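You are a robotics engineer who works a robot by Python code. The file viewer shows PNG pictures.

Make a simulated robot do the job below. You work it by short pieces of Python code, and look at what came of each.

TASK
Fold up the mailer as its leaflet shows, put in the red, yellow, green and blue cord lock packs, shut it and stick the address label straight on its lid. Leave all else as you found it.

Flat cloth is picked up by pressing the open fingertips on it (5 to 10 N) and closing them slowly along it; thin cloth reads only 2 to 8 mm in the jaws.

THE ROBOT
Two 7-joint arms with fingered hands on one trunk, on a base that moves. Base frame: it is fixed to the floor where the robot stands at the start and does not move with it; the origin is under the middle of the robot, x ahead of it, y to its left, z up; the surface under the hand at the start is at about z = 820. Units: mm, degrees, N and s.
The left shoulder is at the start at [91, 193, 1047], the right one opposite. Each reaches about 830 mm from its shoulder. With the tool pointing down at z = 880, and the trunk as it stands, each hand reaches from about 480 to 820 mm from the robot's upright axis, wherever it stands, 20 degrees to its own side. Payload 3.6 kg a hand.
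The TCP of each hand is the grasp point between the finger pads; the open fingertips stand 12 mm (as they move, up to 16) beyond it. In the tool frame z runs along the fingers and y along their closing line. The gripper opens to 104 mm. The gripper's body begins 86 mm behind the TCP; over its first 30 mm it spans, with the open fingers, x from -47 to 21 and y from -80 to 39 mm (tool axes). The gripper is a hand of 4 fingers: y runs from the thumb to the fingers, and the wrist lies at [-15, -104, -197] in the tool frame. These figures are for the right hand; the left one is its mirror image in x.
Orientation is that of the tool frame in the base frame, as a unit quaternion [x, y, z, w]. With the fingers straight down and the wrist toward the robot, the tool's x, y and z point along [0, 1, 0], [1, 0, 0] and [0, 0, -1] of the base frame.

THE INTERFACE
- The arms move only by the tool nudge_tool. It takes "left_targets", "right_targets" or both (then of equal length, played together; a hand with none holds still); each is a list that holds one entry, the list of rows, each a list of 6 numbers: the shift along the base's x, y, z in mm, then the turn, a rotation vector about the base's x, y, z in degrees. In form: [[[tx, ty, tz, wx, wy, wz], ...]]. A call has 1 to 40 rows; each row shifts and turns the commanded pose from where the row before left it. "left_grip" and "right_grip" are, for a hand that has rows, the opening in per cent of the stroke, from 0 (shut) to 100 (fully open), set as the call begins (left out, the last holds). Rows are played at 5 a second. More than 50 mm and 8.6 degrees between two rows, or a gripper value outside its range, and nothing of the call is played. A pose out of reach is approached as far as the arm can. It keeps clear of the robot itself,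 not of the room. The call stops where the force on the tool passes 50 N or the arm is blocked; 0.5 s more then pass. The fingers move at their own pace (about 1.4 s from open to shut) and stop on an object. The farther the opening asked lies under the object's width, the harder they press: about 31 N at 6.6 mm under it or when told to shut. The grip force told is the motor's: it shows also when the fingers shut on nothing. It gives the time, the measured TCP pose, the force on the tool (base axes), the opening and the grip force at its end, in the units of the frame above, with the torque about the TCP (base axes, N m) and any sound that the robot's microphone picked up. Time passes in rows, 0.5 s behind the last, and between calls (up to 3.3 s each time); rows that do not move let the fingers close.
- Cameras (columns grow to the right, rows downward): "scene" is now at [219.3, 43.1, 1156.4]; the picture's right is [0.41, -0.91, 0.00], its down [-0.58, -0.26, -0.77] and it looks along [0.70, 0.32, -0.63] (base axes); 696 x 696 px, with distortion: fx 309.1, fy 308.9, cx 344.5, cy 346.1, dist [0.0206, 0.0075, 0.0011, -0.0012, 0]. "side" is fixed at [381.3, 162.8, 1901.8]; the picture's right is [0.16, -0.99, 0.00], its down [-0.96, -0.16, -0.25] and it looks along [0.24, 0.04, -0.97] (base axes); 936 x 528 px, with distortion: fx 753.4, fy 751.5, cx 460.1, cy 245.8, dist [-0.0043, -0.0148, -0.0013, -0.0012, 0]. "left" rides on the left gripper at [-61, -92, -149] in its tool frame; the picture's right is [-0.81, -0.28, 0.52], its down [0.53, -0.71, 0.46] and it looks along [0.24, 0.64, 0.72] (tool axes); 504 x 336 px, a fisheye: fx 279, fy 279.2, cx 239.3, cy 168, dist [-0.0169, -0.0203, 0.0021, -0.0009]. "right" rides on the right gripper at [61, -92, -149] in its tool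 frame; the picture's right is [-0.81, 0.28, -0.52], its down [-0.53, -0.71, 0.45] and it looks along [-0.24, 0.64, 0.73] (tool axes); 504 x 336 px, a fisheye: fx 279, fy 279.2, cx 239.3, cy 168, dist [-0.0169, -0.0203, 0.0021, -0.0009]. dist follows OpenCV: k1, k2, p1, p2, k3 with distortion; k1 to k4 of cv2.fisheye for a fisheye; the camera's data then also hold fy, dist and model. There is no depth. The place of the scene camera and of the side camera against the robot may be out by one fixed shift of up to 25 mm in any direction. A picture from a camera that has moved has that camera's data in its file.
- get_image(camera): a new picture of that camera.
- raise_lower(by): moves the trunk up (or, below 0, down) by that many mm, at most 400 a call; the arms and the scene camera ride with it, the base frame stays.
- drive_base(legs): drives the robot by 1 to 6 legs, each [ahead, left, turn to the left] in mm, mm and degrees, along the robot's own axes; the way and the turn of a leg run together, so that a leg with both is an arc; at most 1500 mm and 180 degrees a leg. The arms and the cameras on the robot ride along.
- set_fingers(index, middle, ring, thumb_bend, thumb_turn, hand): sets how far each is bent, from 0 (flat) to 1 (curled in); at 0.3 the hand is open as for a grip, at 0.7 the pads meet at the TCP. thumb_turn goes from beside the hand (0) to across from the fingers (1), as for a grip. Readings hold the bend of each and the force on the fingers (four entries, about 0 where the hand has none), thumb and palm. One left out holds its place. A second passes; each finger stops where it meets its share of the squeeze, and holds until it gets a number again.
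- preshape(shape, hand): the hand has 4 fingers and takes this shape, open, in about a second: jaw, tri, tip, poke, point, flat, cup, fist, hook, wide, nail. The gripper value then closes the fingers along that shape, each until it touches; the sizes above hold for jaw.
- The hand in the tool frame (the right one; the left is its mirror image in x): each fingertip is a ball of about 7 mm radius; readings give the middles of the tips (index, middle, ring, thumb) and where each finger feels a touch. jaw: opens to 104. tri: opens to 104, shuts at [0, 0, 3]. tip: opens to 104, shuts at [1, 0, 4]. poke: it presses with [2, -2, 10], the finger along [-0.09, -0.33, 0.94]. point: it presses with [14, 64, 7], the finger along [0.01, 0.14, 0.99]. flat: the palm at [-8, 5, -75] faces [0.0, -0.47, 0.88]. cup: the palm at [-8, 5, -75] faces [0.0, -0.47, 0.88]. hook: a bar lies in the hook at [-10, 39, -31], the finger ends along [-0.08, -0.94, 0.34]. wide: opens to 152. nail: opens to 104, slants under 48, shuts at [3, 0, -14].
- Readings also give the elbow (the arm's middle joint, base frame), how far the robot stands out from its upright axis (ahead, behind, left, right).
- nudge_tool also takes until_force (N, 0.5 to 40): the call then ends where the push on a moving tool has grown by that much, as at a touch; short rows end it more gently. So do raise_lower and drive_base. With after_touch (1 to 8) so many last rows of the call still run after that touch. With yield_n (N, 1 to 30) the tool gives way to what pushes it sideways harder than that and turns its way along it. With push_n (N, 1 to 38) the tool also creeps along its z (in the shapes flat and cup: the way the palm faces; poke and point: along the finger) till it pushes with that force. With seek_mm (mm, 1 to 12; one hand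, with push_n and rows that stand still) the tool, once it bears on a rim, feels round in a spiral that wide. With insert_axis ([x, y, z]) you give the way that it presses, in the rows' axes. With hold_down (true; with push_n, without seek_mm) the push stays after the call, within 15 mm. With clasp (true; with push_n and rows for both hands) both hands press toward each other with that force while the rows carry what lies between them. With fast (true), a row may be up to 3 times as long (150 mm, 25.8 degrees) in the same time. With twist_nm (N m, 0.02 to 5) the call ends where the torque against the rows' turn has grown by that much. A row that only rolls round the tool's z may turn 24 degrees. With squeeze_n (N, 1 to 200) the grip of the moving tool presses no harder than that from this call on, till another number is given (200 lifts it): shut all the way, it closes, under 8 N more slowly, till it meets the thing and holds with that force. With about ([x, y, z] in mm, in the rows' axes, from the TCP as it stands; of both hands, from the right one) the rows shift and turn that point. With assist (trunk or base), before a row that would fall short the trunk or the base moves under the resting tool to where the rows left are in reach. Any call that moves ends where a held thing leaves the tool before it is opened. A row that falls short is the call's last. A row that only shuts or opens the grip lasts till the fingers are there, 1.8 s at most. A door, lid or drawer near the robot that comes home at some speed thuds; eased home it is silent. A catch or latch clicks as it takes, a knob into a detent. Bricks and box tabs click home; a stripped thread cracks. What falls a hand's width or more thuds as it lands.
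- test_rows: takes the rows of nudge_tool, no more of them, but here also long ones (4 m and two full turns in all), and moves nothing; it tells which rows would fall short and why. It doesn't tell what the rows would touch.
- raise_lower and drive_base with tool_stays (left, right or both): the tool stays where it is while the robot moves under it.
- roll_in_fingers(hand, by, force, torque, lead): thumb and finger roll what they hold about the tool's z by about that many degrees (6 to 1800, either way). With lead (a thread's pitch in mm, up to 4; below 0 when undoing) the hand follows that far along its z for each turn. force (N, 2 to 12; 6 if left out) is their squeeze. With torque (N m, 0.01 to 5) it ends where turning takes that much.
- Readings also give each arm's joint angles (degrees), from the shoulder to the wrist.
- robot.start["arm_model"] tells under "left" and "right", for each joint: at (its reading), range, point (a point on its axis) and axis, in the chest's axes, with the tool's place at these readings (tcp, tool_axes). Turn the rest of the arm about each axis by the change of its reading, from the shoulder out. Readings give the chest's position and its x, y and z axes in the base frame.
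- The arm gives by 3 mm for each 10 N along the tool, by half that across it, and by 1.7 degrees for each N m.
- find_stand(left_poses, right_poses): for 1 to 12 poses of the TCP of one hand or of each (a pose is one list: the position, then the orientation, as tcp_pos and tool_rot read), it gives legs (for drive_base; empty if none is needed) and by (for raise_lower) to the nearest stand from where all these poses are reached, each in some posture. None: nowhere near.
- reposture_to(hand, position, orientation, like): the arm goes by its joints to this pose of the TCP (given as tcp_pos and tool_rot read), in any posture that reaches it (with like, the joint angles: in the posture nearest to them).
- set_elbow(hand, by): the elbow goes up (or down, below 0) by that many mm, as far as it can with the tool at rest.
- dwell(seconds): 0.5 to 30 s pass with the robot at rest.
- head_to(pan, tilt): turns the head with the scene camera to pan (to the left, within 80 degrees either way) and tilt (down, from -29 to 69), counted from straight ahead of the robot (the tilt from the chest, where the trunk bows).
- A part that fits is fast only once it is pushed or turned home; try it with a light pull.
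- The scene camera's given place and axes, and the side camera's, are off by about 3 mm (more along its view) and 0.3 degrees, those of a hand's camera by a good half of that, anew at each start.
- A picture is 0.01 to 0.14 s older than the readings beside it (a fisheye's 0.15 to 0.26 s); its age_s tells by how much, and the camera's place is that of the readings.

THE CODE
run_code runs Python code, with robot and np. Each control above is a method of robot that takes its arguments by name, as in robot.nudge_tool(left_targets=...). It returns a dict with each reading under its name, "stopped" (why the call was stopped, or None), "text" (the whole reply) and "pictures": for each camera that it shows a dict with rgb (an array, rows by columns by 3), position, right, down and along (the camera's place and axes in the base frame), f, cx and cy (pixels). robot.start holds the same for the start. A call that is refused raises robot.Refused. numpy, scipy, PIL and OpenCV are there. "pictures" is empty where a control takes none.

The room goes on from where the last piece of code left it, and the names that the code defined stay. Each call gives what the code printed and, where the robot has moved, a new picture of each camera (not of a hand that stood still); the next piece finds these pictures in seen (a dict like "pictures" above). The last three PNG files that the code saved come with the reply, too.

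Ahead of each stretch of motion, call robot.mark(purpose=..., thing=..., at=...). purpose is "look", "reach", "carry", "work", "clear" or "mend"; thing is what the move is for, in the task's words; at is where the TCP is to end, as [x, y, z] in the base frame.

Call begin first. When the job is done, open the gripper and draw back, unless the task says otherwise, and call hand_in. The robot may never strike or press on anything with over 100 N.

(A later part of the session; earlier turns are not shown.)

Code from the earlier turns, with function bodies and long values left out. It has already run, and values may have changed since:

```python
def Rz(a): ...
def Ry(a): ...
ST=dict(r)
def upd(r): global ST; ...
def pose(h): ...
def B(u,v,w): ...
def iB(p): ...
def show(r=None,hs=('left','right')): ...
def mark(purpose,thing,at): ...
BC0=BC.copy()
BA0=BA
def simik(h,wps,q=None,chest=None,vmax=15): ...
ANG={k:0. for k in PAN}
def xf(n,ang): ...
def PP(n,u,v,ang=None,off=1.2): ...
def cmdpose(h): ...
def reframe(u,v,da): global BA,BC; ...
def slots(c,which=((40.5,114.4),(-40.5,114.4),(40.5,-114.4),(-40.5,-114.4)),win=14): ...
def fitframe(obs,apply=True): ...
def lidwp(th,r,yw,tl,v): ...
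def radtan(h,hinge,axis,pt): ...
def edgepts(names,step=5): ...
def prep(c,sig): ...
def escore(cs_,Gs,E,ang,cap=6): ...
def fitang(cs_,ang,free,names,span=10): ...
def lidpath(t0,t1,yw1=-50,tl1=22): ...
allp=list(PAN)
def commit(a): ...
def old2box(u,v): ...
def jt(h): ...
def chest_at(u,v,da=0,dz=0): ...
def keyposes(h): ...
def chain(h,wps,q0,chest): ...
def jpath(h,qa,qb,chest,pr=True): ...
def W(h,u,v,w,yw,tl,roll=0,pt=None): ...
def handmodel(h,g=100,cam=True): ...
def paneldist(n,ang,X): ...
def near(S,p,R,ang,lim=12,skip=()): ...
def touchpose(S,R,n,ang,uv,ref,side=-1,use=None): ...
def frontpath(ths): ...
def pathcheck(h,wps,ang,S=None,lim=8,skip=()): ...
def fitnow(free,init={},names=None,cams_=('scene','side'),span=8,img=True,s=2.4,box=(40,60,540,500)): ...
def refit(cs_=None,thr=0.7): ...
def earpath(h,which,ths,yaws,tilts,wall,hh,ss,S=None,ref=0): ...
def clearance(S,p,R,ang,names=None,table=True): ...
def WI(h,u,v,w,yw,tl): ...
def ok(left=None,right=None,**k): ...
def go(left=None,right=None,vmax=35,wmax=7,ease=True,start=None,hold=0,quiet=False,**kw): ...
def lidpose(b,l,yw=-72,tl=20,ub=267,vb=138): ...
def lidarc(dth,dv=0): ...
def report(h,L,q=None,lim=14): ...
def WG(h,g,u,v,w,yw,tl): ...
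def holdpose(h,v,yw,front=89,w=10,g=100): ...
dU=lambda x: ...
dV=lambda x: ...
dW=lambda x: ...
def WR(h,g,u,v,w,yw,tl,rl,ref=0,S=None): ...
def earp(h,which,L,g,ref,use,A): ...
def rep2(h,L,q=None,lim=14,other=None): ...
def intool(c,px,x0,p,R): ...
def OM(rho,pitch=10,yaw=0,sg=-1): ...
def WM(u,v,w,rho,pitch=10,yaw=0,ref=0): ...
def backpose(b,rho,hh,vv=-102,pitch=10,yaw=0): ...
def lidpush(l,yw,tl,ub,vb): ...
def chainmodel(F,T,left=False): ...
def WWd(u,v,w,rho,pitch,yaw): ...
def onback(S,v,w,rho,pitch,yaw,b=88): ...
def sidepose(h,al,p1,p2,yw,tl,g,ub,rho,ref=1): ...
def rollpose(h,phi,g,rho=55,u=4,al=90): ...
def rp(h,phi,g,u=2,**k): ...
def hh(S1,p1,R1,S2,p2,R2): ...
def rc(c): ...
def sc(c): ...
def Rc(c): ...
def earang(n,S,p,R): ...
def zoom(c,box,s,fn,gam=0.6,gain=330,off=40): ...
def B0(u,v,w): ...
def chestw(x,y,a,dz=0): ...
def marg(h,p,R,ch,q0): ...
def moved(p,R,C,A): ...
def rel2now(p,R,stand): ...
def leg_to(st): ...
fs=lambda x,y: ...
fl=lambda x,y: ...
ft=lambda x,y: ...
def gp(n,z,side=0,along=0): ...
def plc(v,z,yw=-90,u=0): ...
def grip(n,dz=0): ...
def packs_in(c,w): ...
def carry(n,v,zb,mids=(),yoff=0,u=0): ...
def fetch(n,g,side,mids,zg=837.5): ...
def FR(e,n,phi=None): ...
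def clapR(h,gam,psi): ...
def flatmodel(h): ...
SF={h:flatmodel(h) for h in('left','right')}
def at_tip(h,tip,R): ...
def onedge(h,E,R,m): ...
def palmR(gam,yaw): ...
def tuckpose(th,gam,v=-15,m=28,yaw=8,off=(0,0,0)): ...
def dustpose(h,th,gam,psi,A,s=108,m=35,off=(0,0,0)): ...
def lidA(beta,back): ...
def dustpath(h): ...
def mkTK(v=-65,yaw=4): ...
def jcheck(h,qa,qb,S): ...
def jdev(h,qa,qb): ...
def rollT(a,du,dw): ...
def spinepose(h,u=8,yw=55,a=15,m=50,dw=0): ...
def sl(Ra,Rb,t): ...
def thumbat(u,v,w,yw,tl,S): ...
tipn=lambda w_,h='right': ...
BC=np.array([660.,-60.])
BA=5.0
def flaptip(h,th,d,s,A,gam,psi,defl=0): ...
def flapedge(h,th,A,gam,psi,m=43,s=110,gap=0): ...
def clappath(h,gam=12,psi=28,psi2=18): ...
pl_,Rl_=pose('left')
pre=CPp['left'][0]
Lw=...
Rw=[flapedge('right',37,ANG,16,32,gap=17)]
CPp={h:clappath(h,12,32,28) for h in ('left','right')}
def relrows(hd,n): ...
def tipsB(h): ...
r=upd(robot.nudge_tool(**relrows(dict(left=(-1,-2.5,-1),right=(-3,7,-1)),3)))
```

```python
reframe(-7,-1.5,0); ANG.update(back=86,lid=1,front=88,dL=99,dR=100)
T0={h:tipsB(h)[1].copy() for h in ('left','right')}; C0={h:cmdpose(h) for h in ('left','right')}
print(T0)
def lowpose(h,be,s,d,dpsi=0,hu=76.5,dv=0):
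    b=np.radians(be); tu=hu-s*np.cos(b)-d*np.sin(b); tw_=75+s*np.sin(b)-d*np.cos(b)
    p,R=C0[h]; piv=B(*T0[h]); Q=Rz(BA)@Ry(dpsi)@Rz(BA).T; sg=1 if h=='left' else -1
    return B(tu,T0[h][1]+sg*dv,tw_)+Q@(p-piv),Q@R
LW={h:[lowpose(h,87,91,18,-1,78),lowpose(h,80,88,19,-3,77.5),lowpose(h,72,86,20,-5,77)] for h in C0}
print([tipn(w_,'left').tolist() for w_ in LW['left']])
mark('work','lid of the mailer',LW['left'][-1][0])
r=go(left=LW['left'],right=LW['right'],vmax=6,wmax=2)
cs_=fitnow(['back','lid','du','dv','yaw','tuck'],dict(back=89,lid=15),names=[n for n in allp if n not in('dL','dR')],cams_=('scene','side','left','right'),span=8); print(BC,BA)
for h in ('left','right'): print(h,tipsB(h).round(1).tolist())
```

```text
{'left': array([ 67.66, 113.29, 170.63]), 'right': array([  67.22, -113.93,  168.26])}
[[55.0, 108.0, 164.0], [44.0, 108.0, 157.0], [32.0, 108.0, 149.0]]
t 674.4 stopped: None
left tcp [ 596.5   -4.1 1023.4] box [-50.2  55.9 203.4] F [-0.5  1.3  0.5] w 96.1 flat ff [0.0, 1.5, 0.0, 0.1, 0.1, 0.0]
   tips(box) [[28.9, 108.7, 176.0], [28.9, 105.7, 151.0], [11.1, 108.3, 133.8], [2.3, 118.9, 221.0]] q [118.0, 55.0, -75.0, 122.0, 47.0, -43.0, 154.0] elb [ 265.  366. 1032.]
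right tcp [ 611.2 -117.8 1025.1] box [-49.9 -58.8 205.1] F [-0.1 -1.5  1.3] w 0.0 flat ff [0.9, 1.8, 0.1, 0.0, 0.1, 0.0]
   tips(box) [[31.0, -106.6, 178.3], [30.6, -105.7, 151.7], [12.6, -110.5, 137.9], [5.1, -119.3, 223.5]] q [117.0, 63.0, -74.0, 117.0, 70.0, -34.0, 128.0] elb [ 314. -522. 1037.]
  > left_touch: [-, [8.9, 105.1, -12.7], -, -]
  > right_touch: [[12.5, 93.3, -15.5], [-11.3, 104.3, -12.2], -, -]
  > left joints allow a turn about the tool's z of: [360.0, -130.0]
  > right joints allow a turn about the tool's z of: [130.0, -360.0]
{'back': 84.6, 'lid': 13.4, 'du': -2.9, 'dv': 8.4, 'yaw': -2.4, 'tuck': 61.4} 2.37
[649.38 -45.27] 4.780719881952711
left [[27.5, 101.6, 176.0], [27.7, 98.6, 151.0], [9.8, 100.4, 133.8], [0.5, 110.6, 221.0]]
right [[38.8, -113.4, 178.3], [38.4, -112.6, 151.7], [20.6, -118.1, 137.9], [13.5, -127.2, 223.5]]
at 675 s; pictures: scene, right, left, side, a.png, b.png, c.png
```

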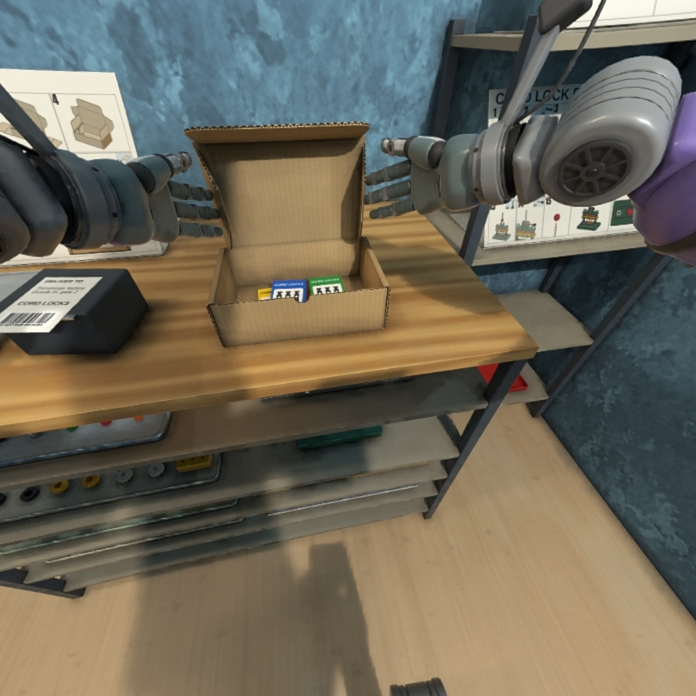

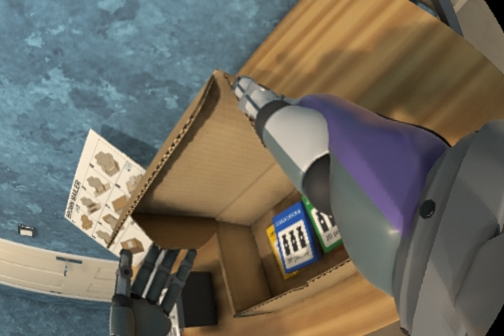

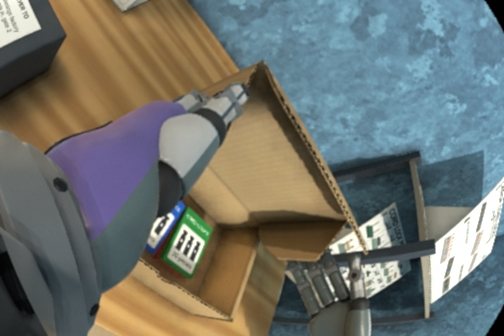

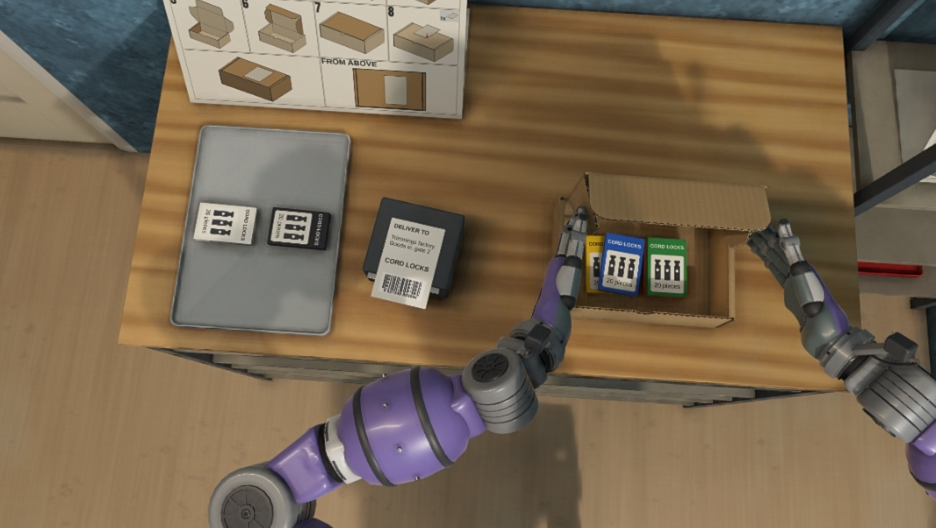

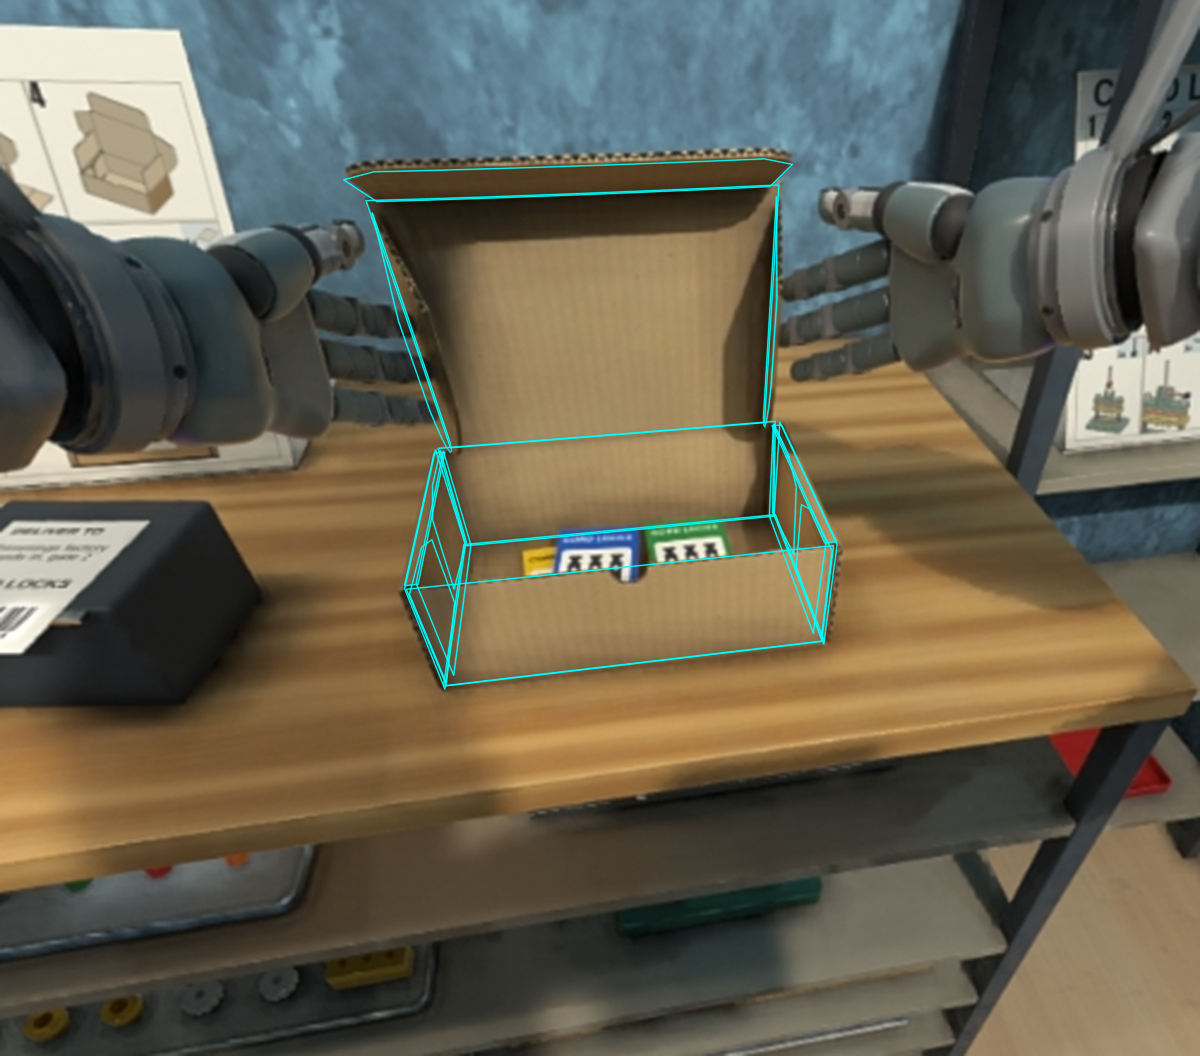

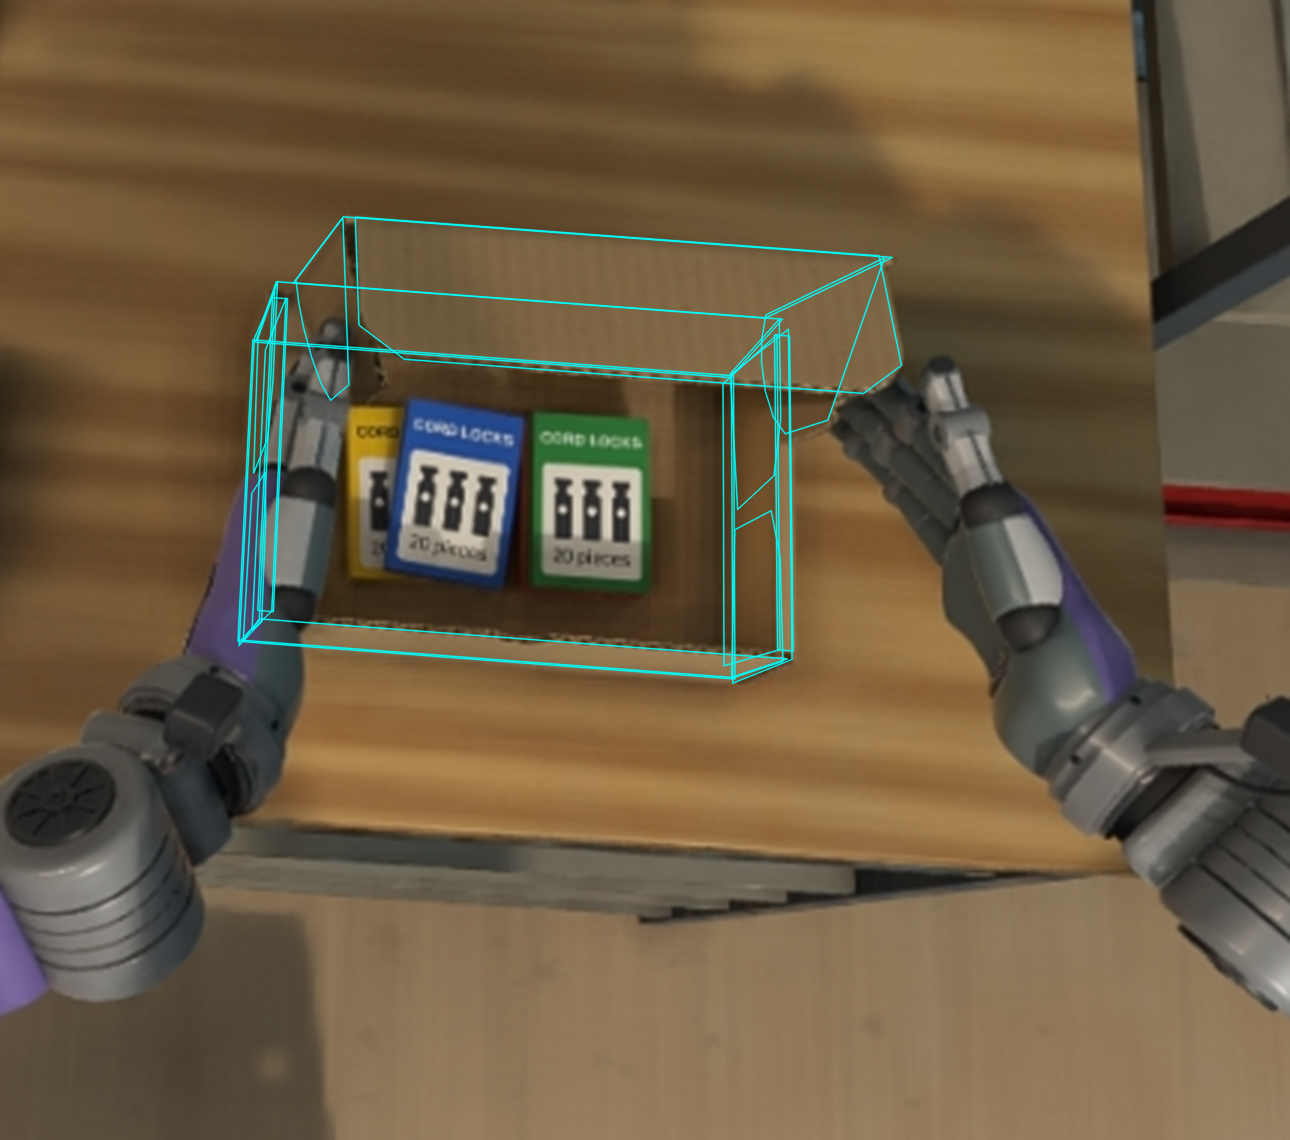

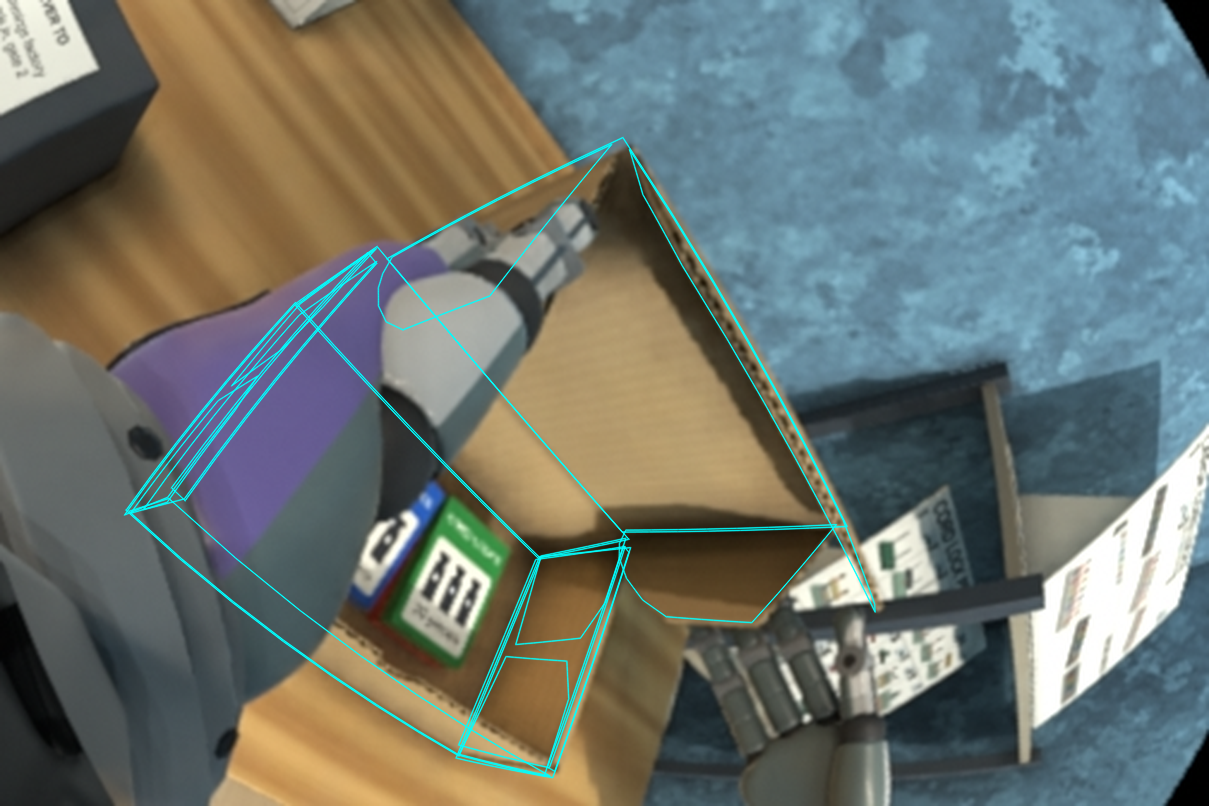

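```python
ANG.update(dL=103,dR=101,back=86,lid=12,tuck=62)
W1={}
for h in ('left','right'):
    sg=1 if h=='left' else -1
    W1[h]=[at_tip(h,B(33,sg*108,170),clapR(h,15,45))]
    p,R=W1[h][0]; print(h,iB(p+SF[h][:4,:3]@R.T).round().tolist(),simik(h,W1[h]),near(SF[h],p,R,ANG,12))
print('tuck',iB(PP('tuck',300,0)).round(),iB(PP('tuck',370,0)).round())
print({k:v for k,v in ST.items() if 'bend' in k or 'finger' in k})
ok(**W1)
```

```text
left [[42.0, 111.0, 194.0], [33.0, 108.0, 170.0], [10.0, 111.0, 161.0], [31.0, 124.0, 245.0]] (array([114.,  48., -54., 104.,  86., -62., 126.]), np.float64(0.0), array([ 296.,  342., 1023.])) {'dL': (-2, 1)}
right [[42.0, -111.0, 194.0], [33.0, -108.0, 170.0], [10.0, -111.0, 161.0], [31.0, -124.0, 245.0]] (array([117.,  53., -59., 104.,  90., -59., 124.]), np.float64(0.0), array([ 356., -488., 1037.])) {'dR': (-4, 1)}
tuck [ 60.   0. 224.] [ -5.  -0. 248.]
{'left_finger_force': 0.1, 'left_bend': [0.01, 0.01, 0.0, 0.32, 0.0], 'left_finger forces': [0.0, 1.5, 0.0, 0.1, 0.1, 0.0], 'left_fingertips': [[-12.0, 95.1, -24.8], [10.3, 105.1, -18.8], [33.7, 98.2, -24.0], [-40.3, 56.1, -47.6]], 'right_finger_force': 0.1, 'right_bend': [0.0, 0.0, 0.01, 0.7, 0.0], 'right_finger forces': [0.9, 1.8, 0.1, 0.0, 0.1, 0.0], 'right_fingertips': [[12.0, 94.5, -22.0], [-11.9, 105.3, -17.6], [-32.4, 97.1, -24.7], [40.5, 56.5, -46.9]]}
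at 675 s; pictures: scene, side
```

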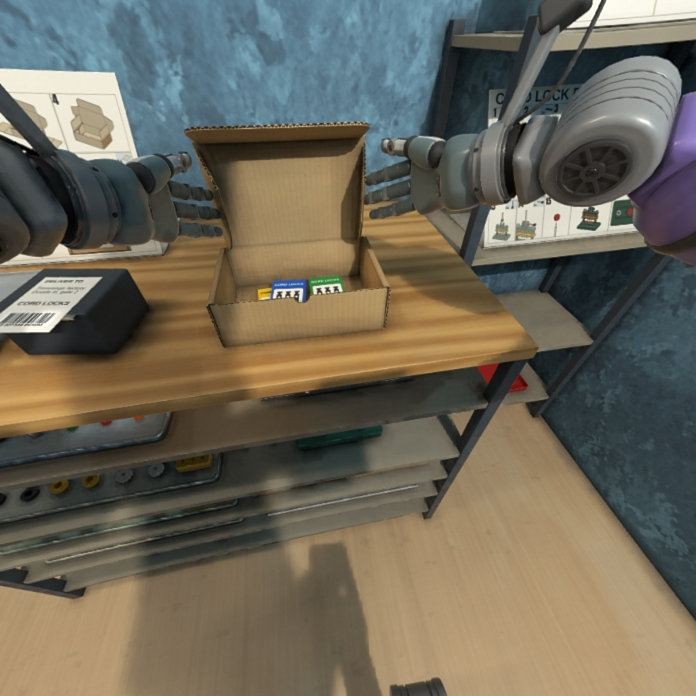

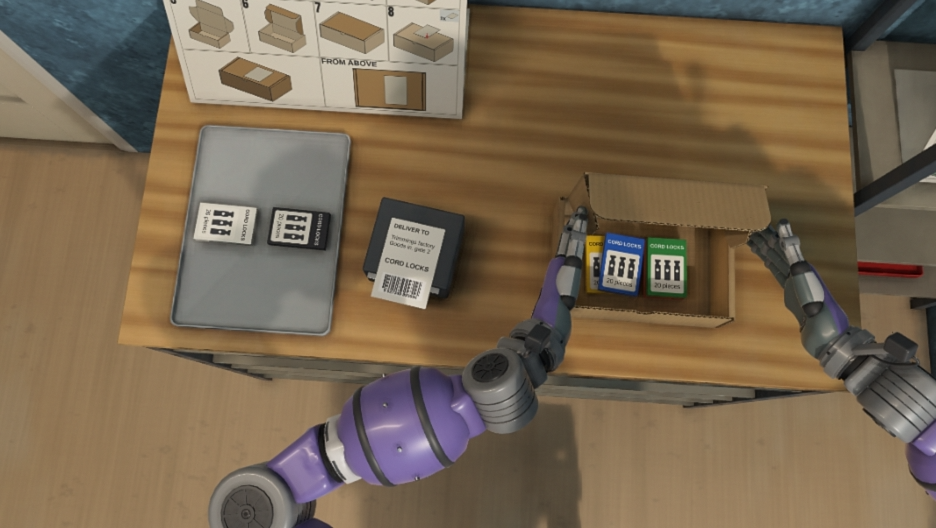

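```python
for h in ('left','right'):
    sg=1 if h=='left' else -1
    W1[h]=[at_tip(h,B(33,sg*110,163),clapR(h,14,37)),at_tip(h,B(35,sg*109.5,176),clapR(h,15,46))]
mark('mend','tuck of the mailer',W1['left'][-1][0])
r=go(**W1,vmax=9,wmax=4)
r=upd(robot.set_fingers(thumb_bend=0.4,thumb_turn=0.4,hand='left')); show(r,['left']); print(r['left_fingertips'],r['left_bend'])
cs_=fitnow(['back','lid','du','dv','yaw','tuck'],{},names=[n for n in allp if n not in('dL','dR')],cams_=('scene','side','left','right'),span=5); print(BC,BA)
for h in ('left','right'): print(h,tipsB(h).round(1).tolist())
print('tuck',iB(PP('tuck',300,0)).round(),iB(PP('tuck',370,0)).round())
```

```text
t 676.9 stopped: None
left tcp [ 619.6   19.5 1074.3] box [-24.3  67.  254.3] F [-0.5  1.1 -0.4] w 96.1 flat ff [0.0, 1.2, 0.1, 0.0, 0.0, 0.1]
   tips(box) [[44.3, 115.2, 199.4], [36.6, 112.2, 176.9], [13.6, 113.7, 166.3], [34.9, 126.4, 251.1]] q [129.0, 51.0, -73.0, 101.0, 95.0, -53.0, 125.0] elb [ 286.  351. 1080.]
right tcp [ 629.8 -114.1 1074.5] box [-25.2 -67.  254.5] F [-0.7 -1.9 -0.6] w 0.0 flat ff [0.0, 1.4, 0.0, 0.0, 0.0, 0.0]
   tips(box) [[44.3, -114.6, 199.3], [36.6, -111.6, 176.0], [12.9, -113.8, 168.3], [34.0, -126.2, 251.1]] q [127.0, 54.0, -71.0, 102.0, 96.0, -54.0, 123.0] elb [ 346. -493. 1071.]
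  > left_touch: [-, [9.0, 105.2, -14.2], -, -]
  > right_touch: [-, [-9.9, 105.7, -13.9], -, -]
  > left joints allow a turn about the tool's z of: [360.0, -110.0]
  > right joints allow a turn about the tool's z of: [110.0, -360.0]
t 678.2 stopped: None
left tcp [ 619.6   19.5 1074. ] box [-24.3  67.  254. ] F [-0.2  1.1 -0.6] w 108.5 fingers ff [0.0, 1.4, 0.1, 0.1, 0.0, 0.0]
   tips(box) [[44.2, 115.1, 199.0], [35.1, 108.5, 176.4], [13.5, 113.7, 166.0], [26.1, 95.3, 318.8]] q [129.0, 51.0, -73.0, 101.0, 95.0, -53.0, 125.0] elb [ 286.  351. 1080.]
  > left_mean force: [-0.45, 1.39, -0.12]
  > left_touch: [-, [9.1, 104.9, -13.2], -, -]
  > right_mean force: [0.21, -1.66, -0.86]
  > right_touch: [-, [-11.1, 105.9, -13.8], -, -]
[[-11.3, 96.0, -26.2], [10.9, 104.2, -17.3], [33.7, 98.2, -24.0], [-81.1, -4.9, -30.7]] [0.0, 0.0, 0.0, 0.38, 0.27]
{'back': 87.8, 'lid': 6.6, 'du': -8.9, 'dv': 10.1, 'yaw': -3.6, 'tuck': 70.3} 2.332
[639.69 -35.92] 1.1890638230371073
left [[46.4, 108.1, 199.0], [37.8, 100.9, 176.4], [15.9, 104.8, 166.0], [29.6, 87.2, 318.8]]
right [[61.0, -121.3, 199.2], [51.7, -118.9, 175.9], [29.6, -122.8, 168.1], [51.6, -133.3, 251.0]]
tuck [ 68.  -0. 225.] [  0.  -0. 243.]
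at 678 s; pictures: scene, right, left, side, a.png, b.png, c.png
```

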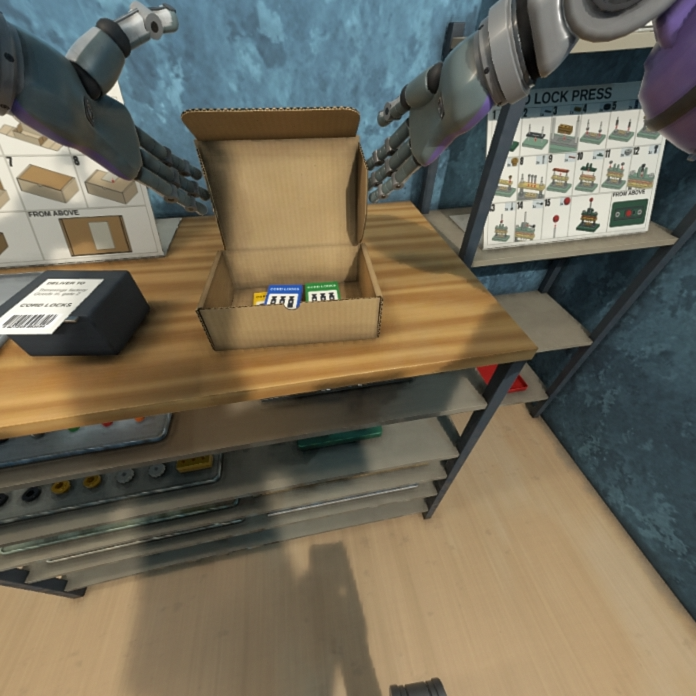

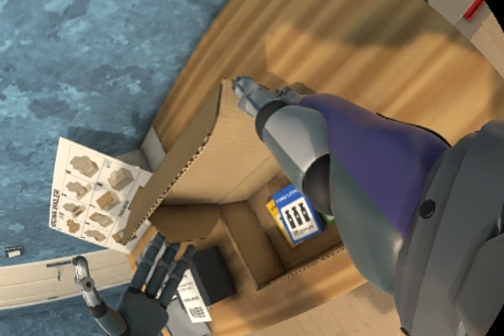

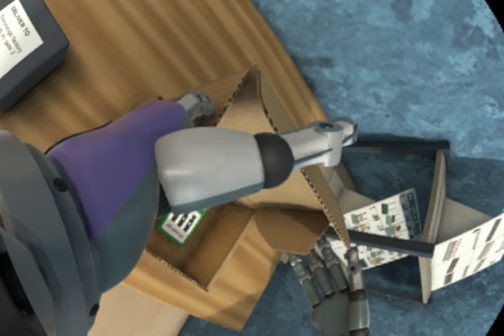

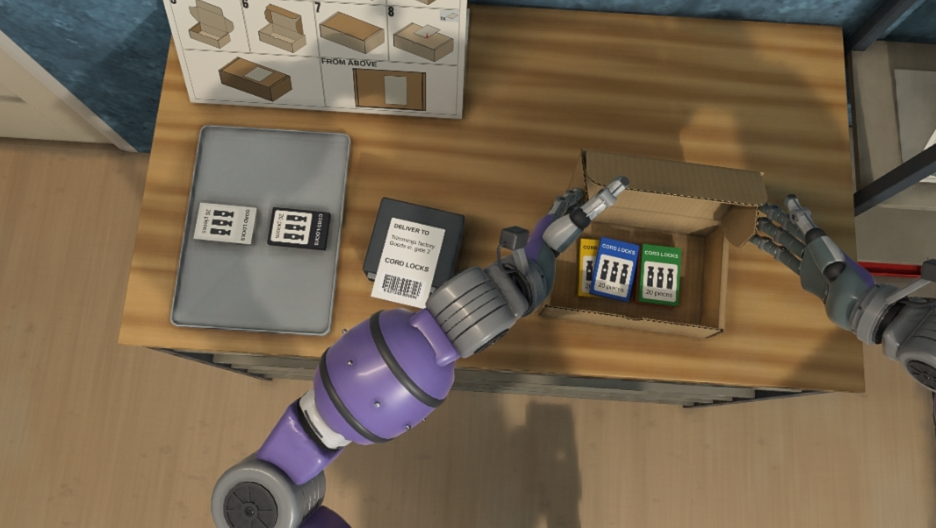

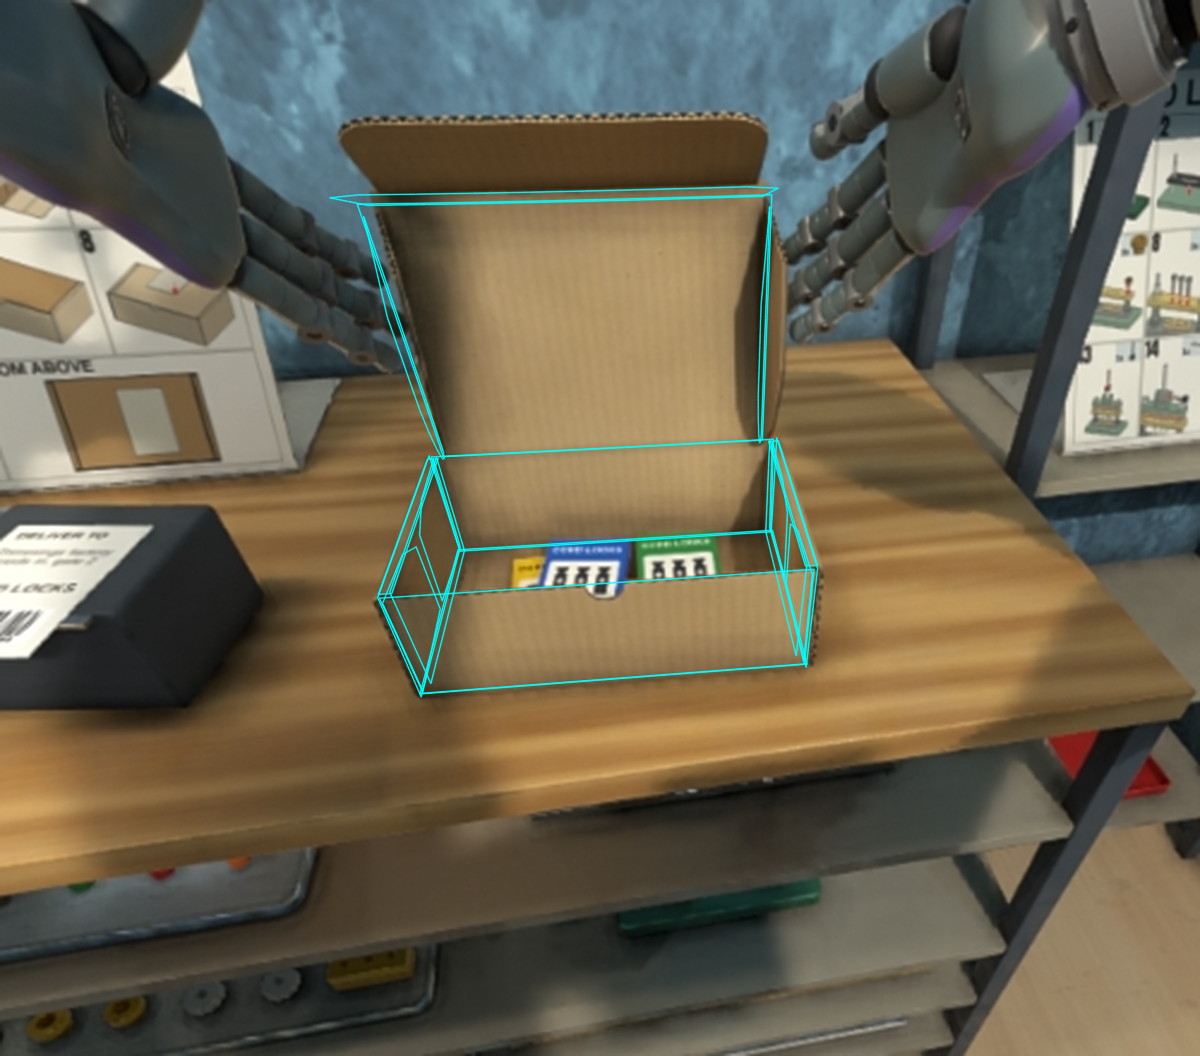

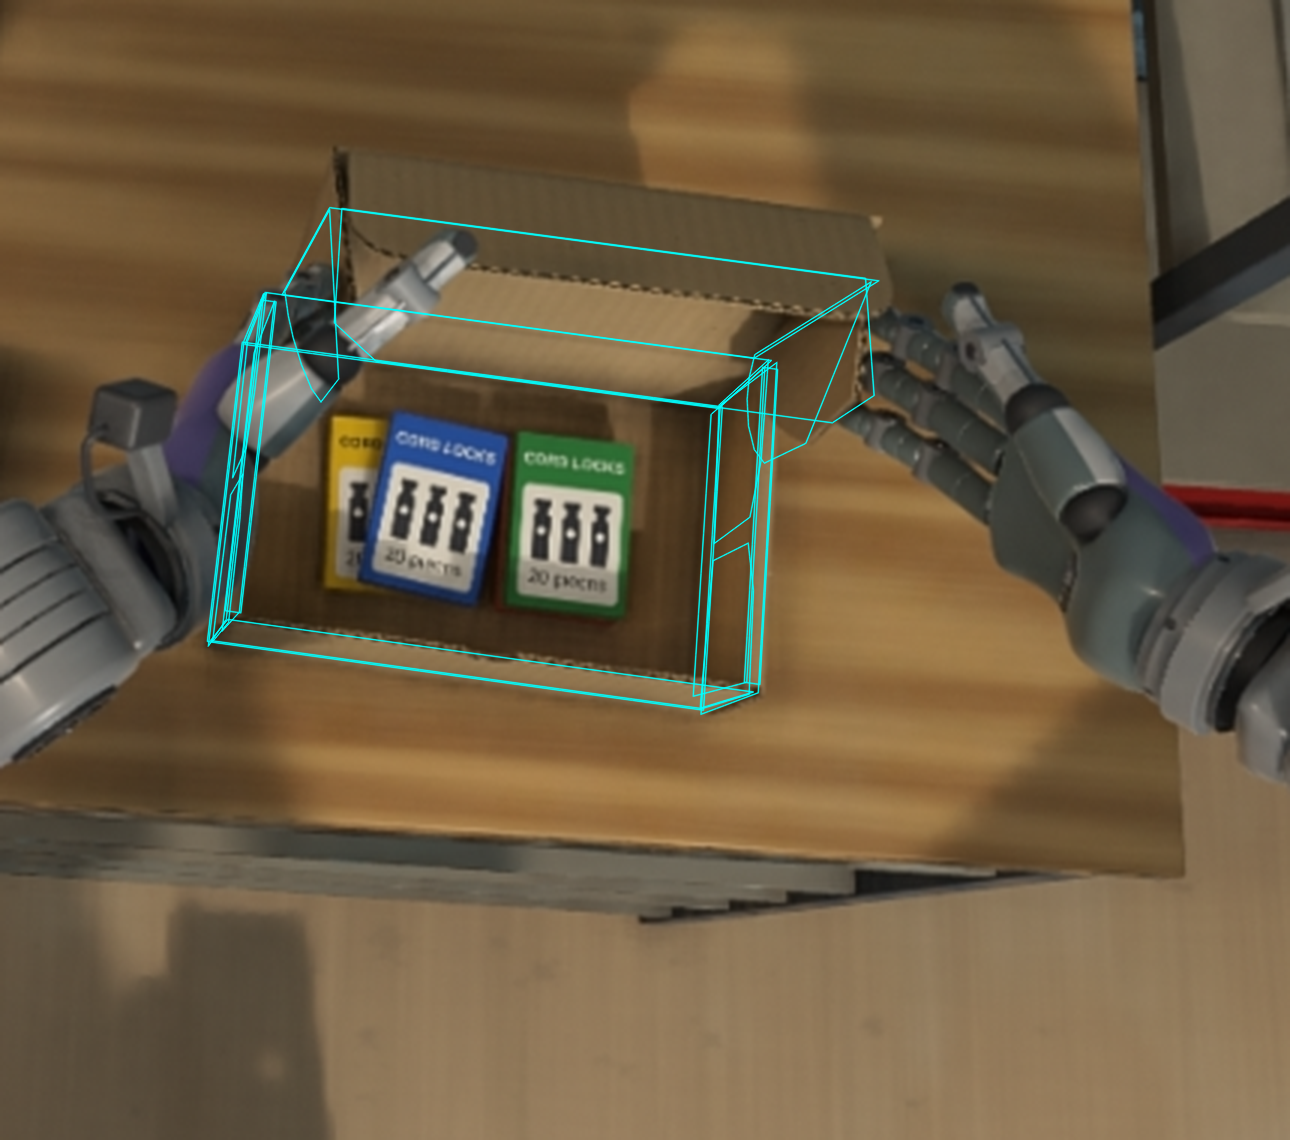

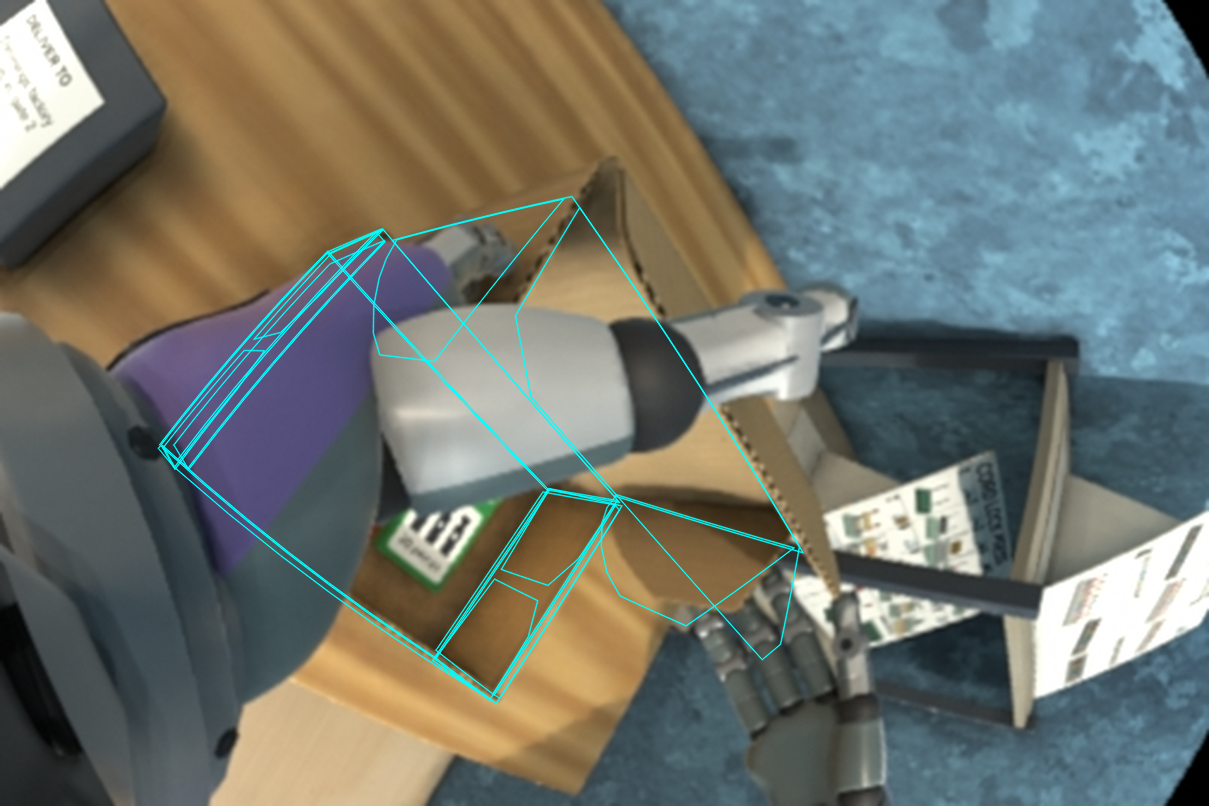

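```python
nod=[n for n in allp if n not in('dL','dR')]
cs_=fitnow(['back','lid','du','dv','yaw','tuck'],dict(back=85,lid=0,tuck=62),names=nod,cams_=('scene','side','right'),span=4); print(BC,BA)
for h in ('left','right'): print(h,tipsB(h).round(1).tolist())
print('tuck',iB(PP('tuck',300,0)).round(),iB(PP('tuck',370,0)).round(), 'crease',iB(PP('lid',251,110)).round())
print('old-frame corners',[((B(u,v,0)[:2]-BC0)@Rz(BA0)[:2,:2]).round().tolist() for u,v in((-76,121),(-76,-121))])
TH7=np.array([0,-8,3.])
for gam,psi in ((15,60),(15,68),(10,72),(20,72)):
    p,R=at_tip('left',B(58,110,170),clapR('left',gam,psi))
    print(gam,psi,iB(p+np.r_[SF['left'][:3,:3],[TH7],[[0,-34,3]]]@R.T).round().tolist(),simik('left',[(p,R)]))
```

```text
{'back': 87.8, 'lid': -3.9, 'du': -0.2, 'dv': -0.0, 'yaw': -0.1, 'tuck': 62.0} 1.883
[639.52 -35.95] 1.0443720544409396
left [[46.3, 108.3, 199.0], [37.7, 101.1, 176.4], [15.8, 104.9, 166.0], [29.5, 87.3, 318.8]]
right [[61.5, -121.1, 199.2], [52.1, -118.8, 175.9], [30.1, -122.7, 168.1], [52.1, -133.1, 251.0]]
tuck [ 95.   0. 224.] [ 37.   0. 264.] crease [ 90. 110. 176.]
old-frame corners [[-116.0, 189.0], [-135.0, -52.0]]
15 60 [[73.0, 113.0, 191.0], [58.0, 110.0, 170.0], [34.0, 113.0, 168.0], [15.0, 62.0, 267.0], [2.0, 56.0, 289.0]] (array([125.,  38., -61.,  76., 103., -74., 113.]), np.float64(0.0), array([ 332.,  304., 1069.]))
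15 68 [[75.0, 113.0, 189.0], [58.0, 110.0, 170.0], [34.0, 113.0, 171.0], [29.0, 62.0, 272.0], [19.0, 56.0, 295.0]] (array([128.,  31., -60.,  63., 104., -84., 112.]), np.float64(0.0), array([ 352.,  274., 1082.]))
10 72 [[76.0, 112.0, 188.0], [58.0, 110.0, 170.0], [34.0, 112.0, 173.0], [37.0, 53.0, 269.0], [30.0, 45.0, 293.0]] (array([132.,  26., -62.,  56., 102., -88., 114.]), np.float64(0.0), array([ 364.,  249., 1101.]))
20 72 [[77.0, 114.0, 187.0], [58.0, 110.0, 170.0], [34.0, 114.0, 172.0], [35.0, 71.0, 277.0], [27.0, 68.0, 302.0]] (array([128.,  28., -57.,  53., 107., -88., 108.]), np.float64(0.0), array([ 360.,  260., 1083.]))
at 678 s; pictures: a.png, b.png, c.png
```

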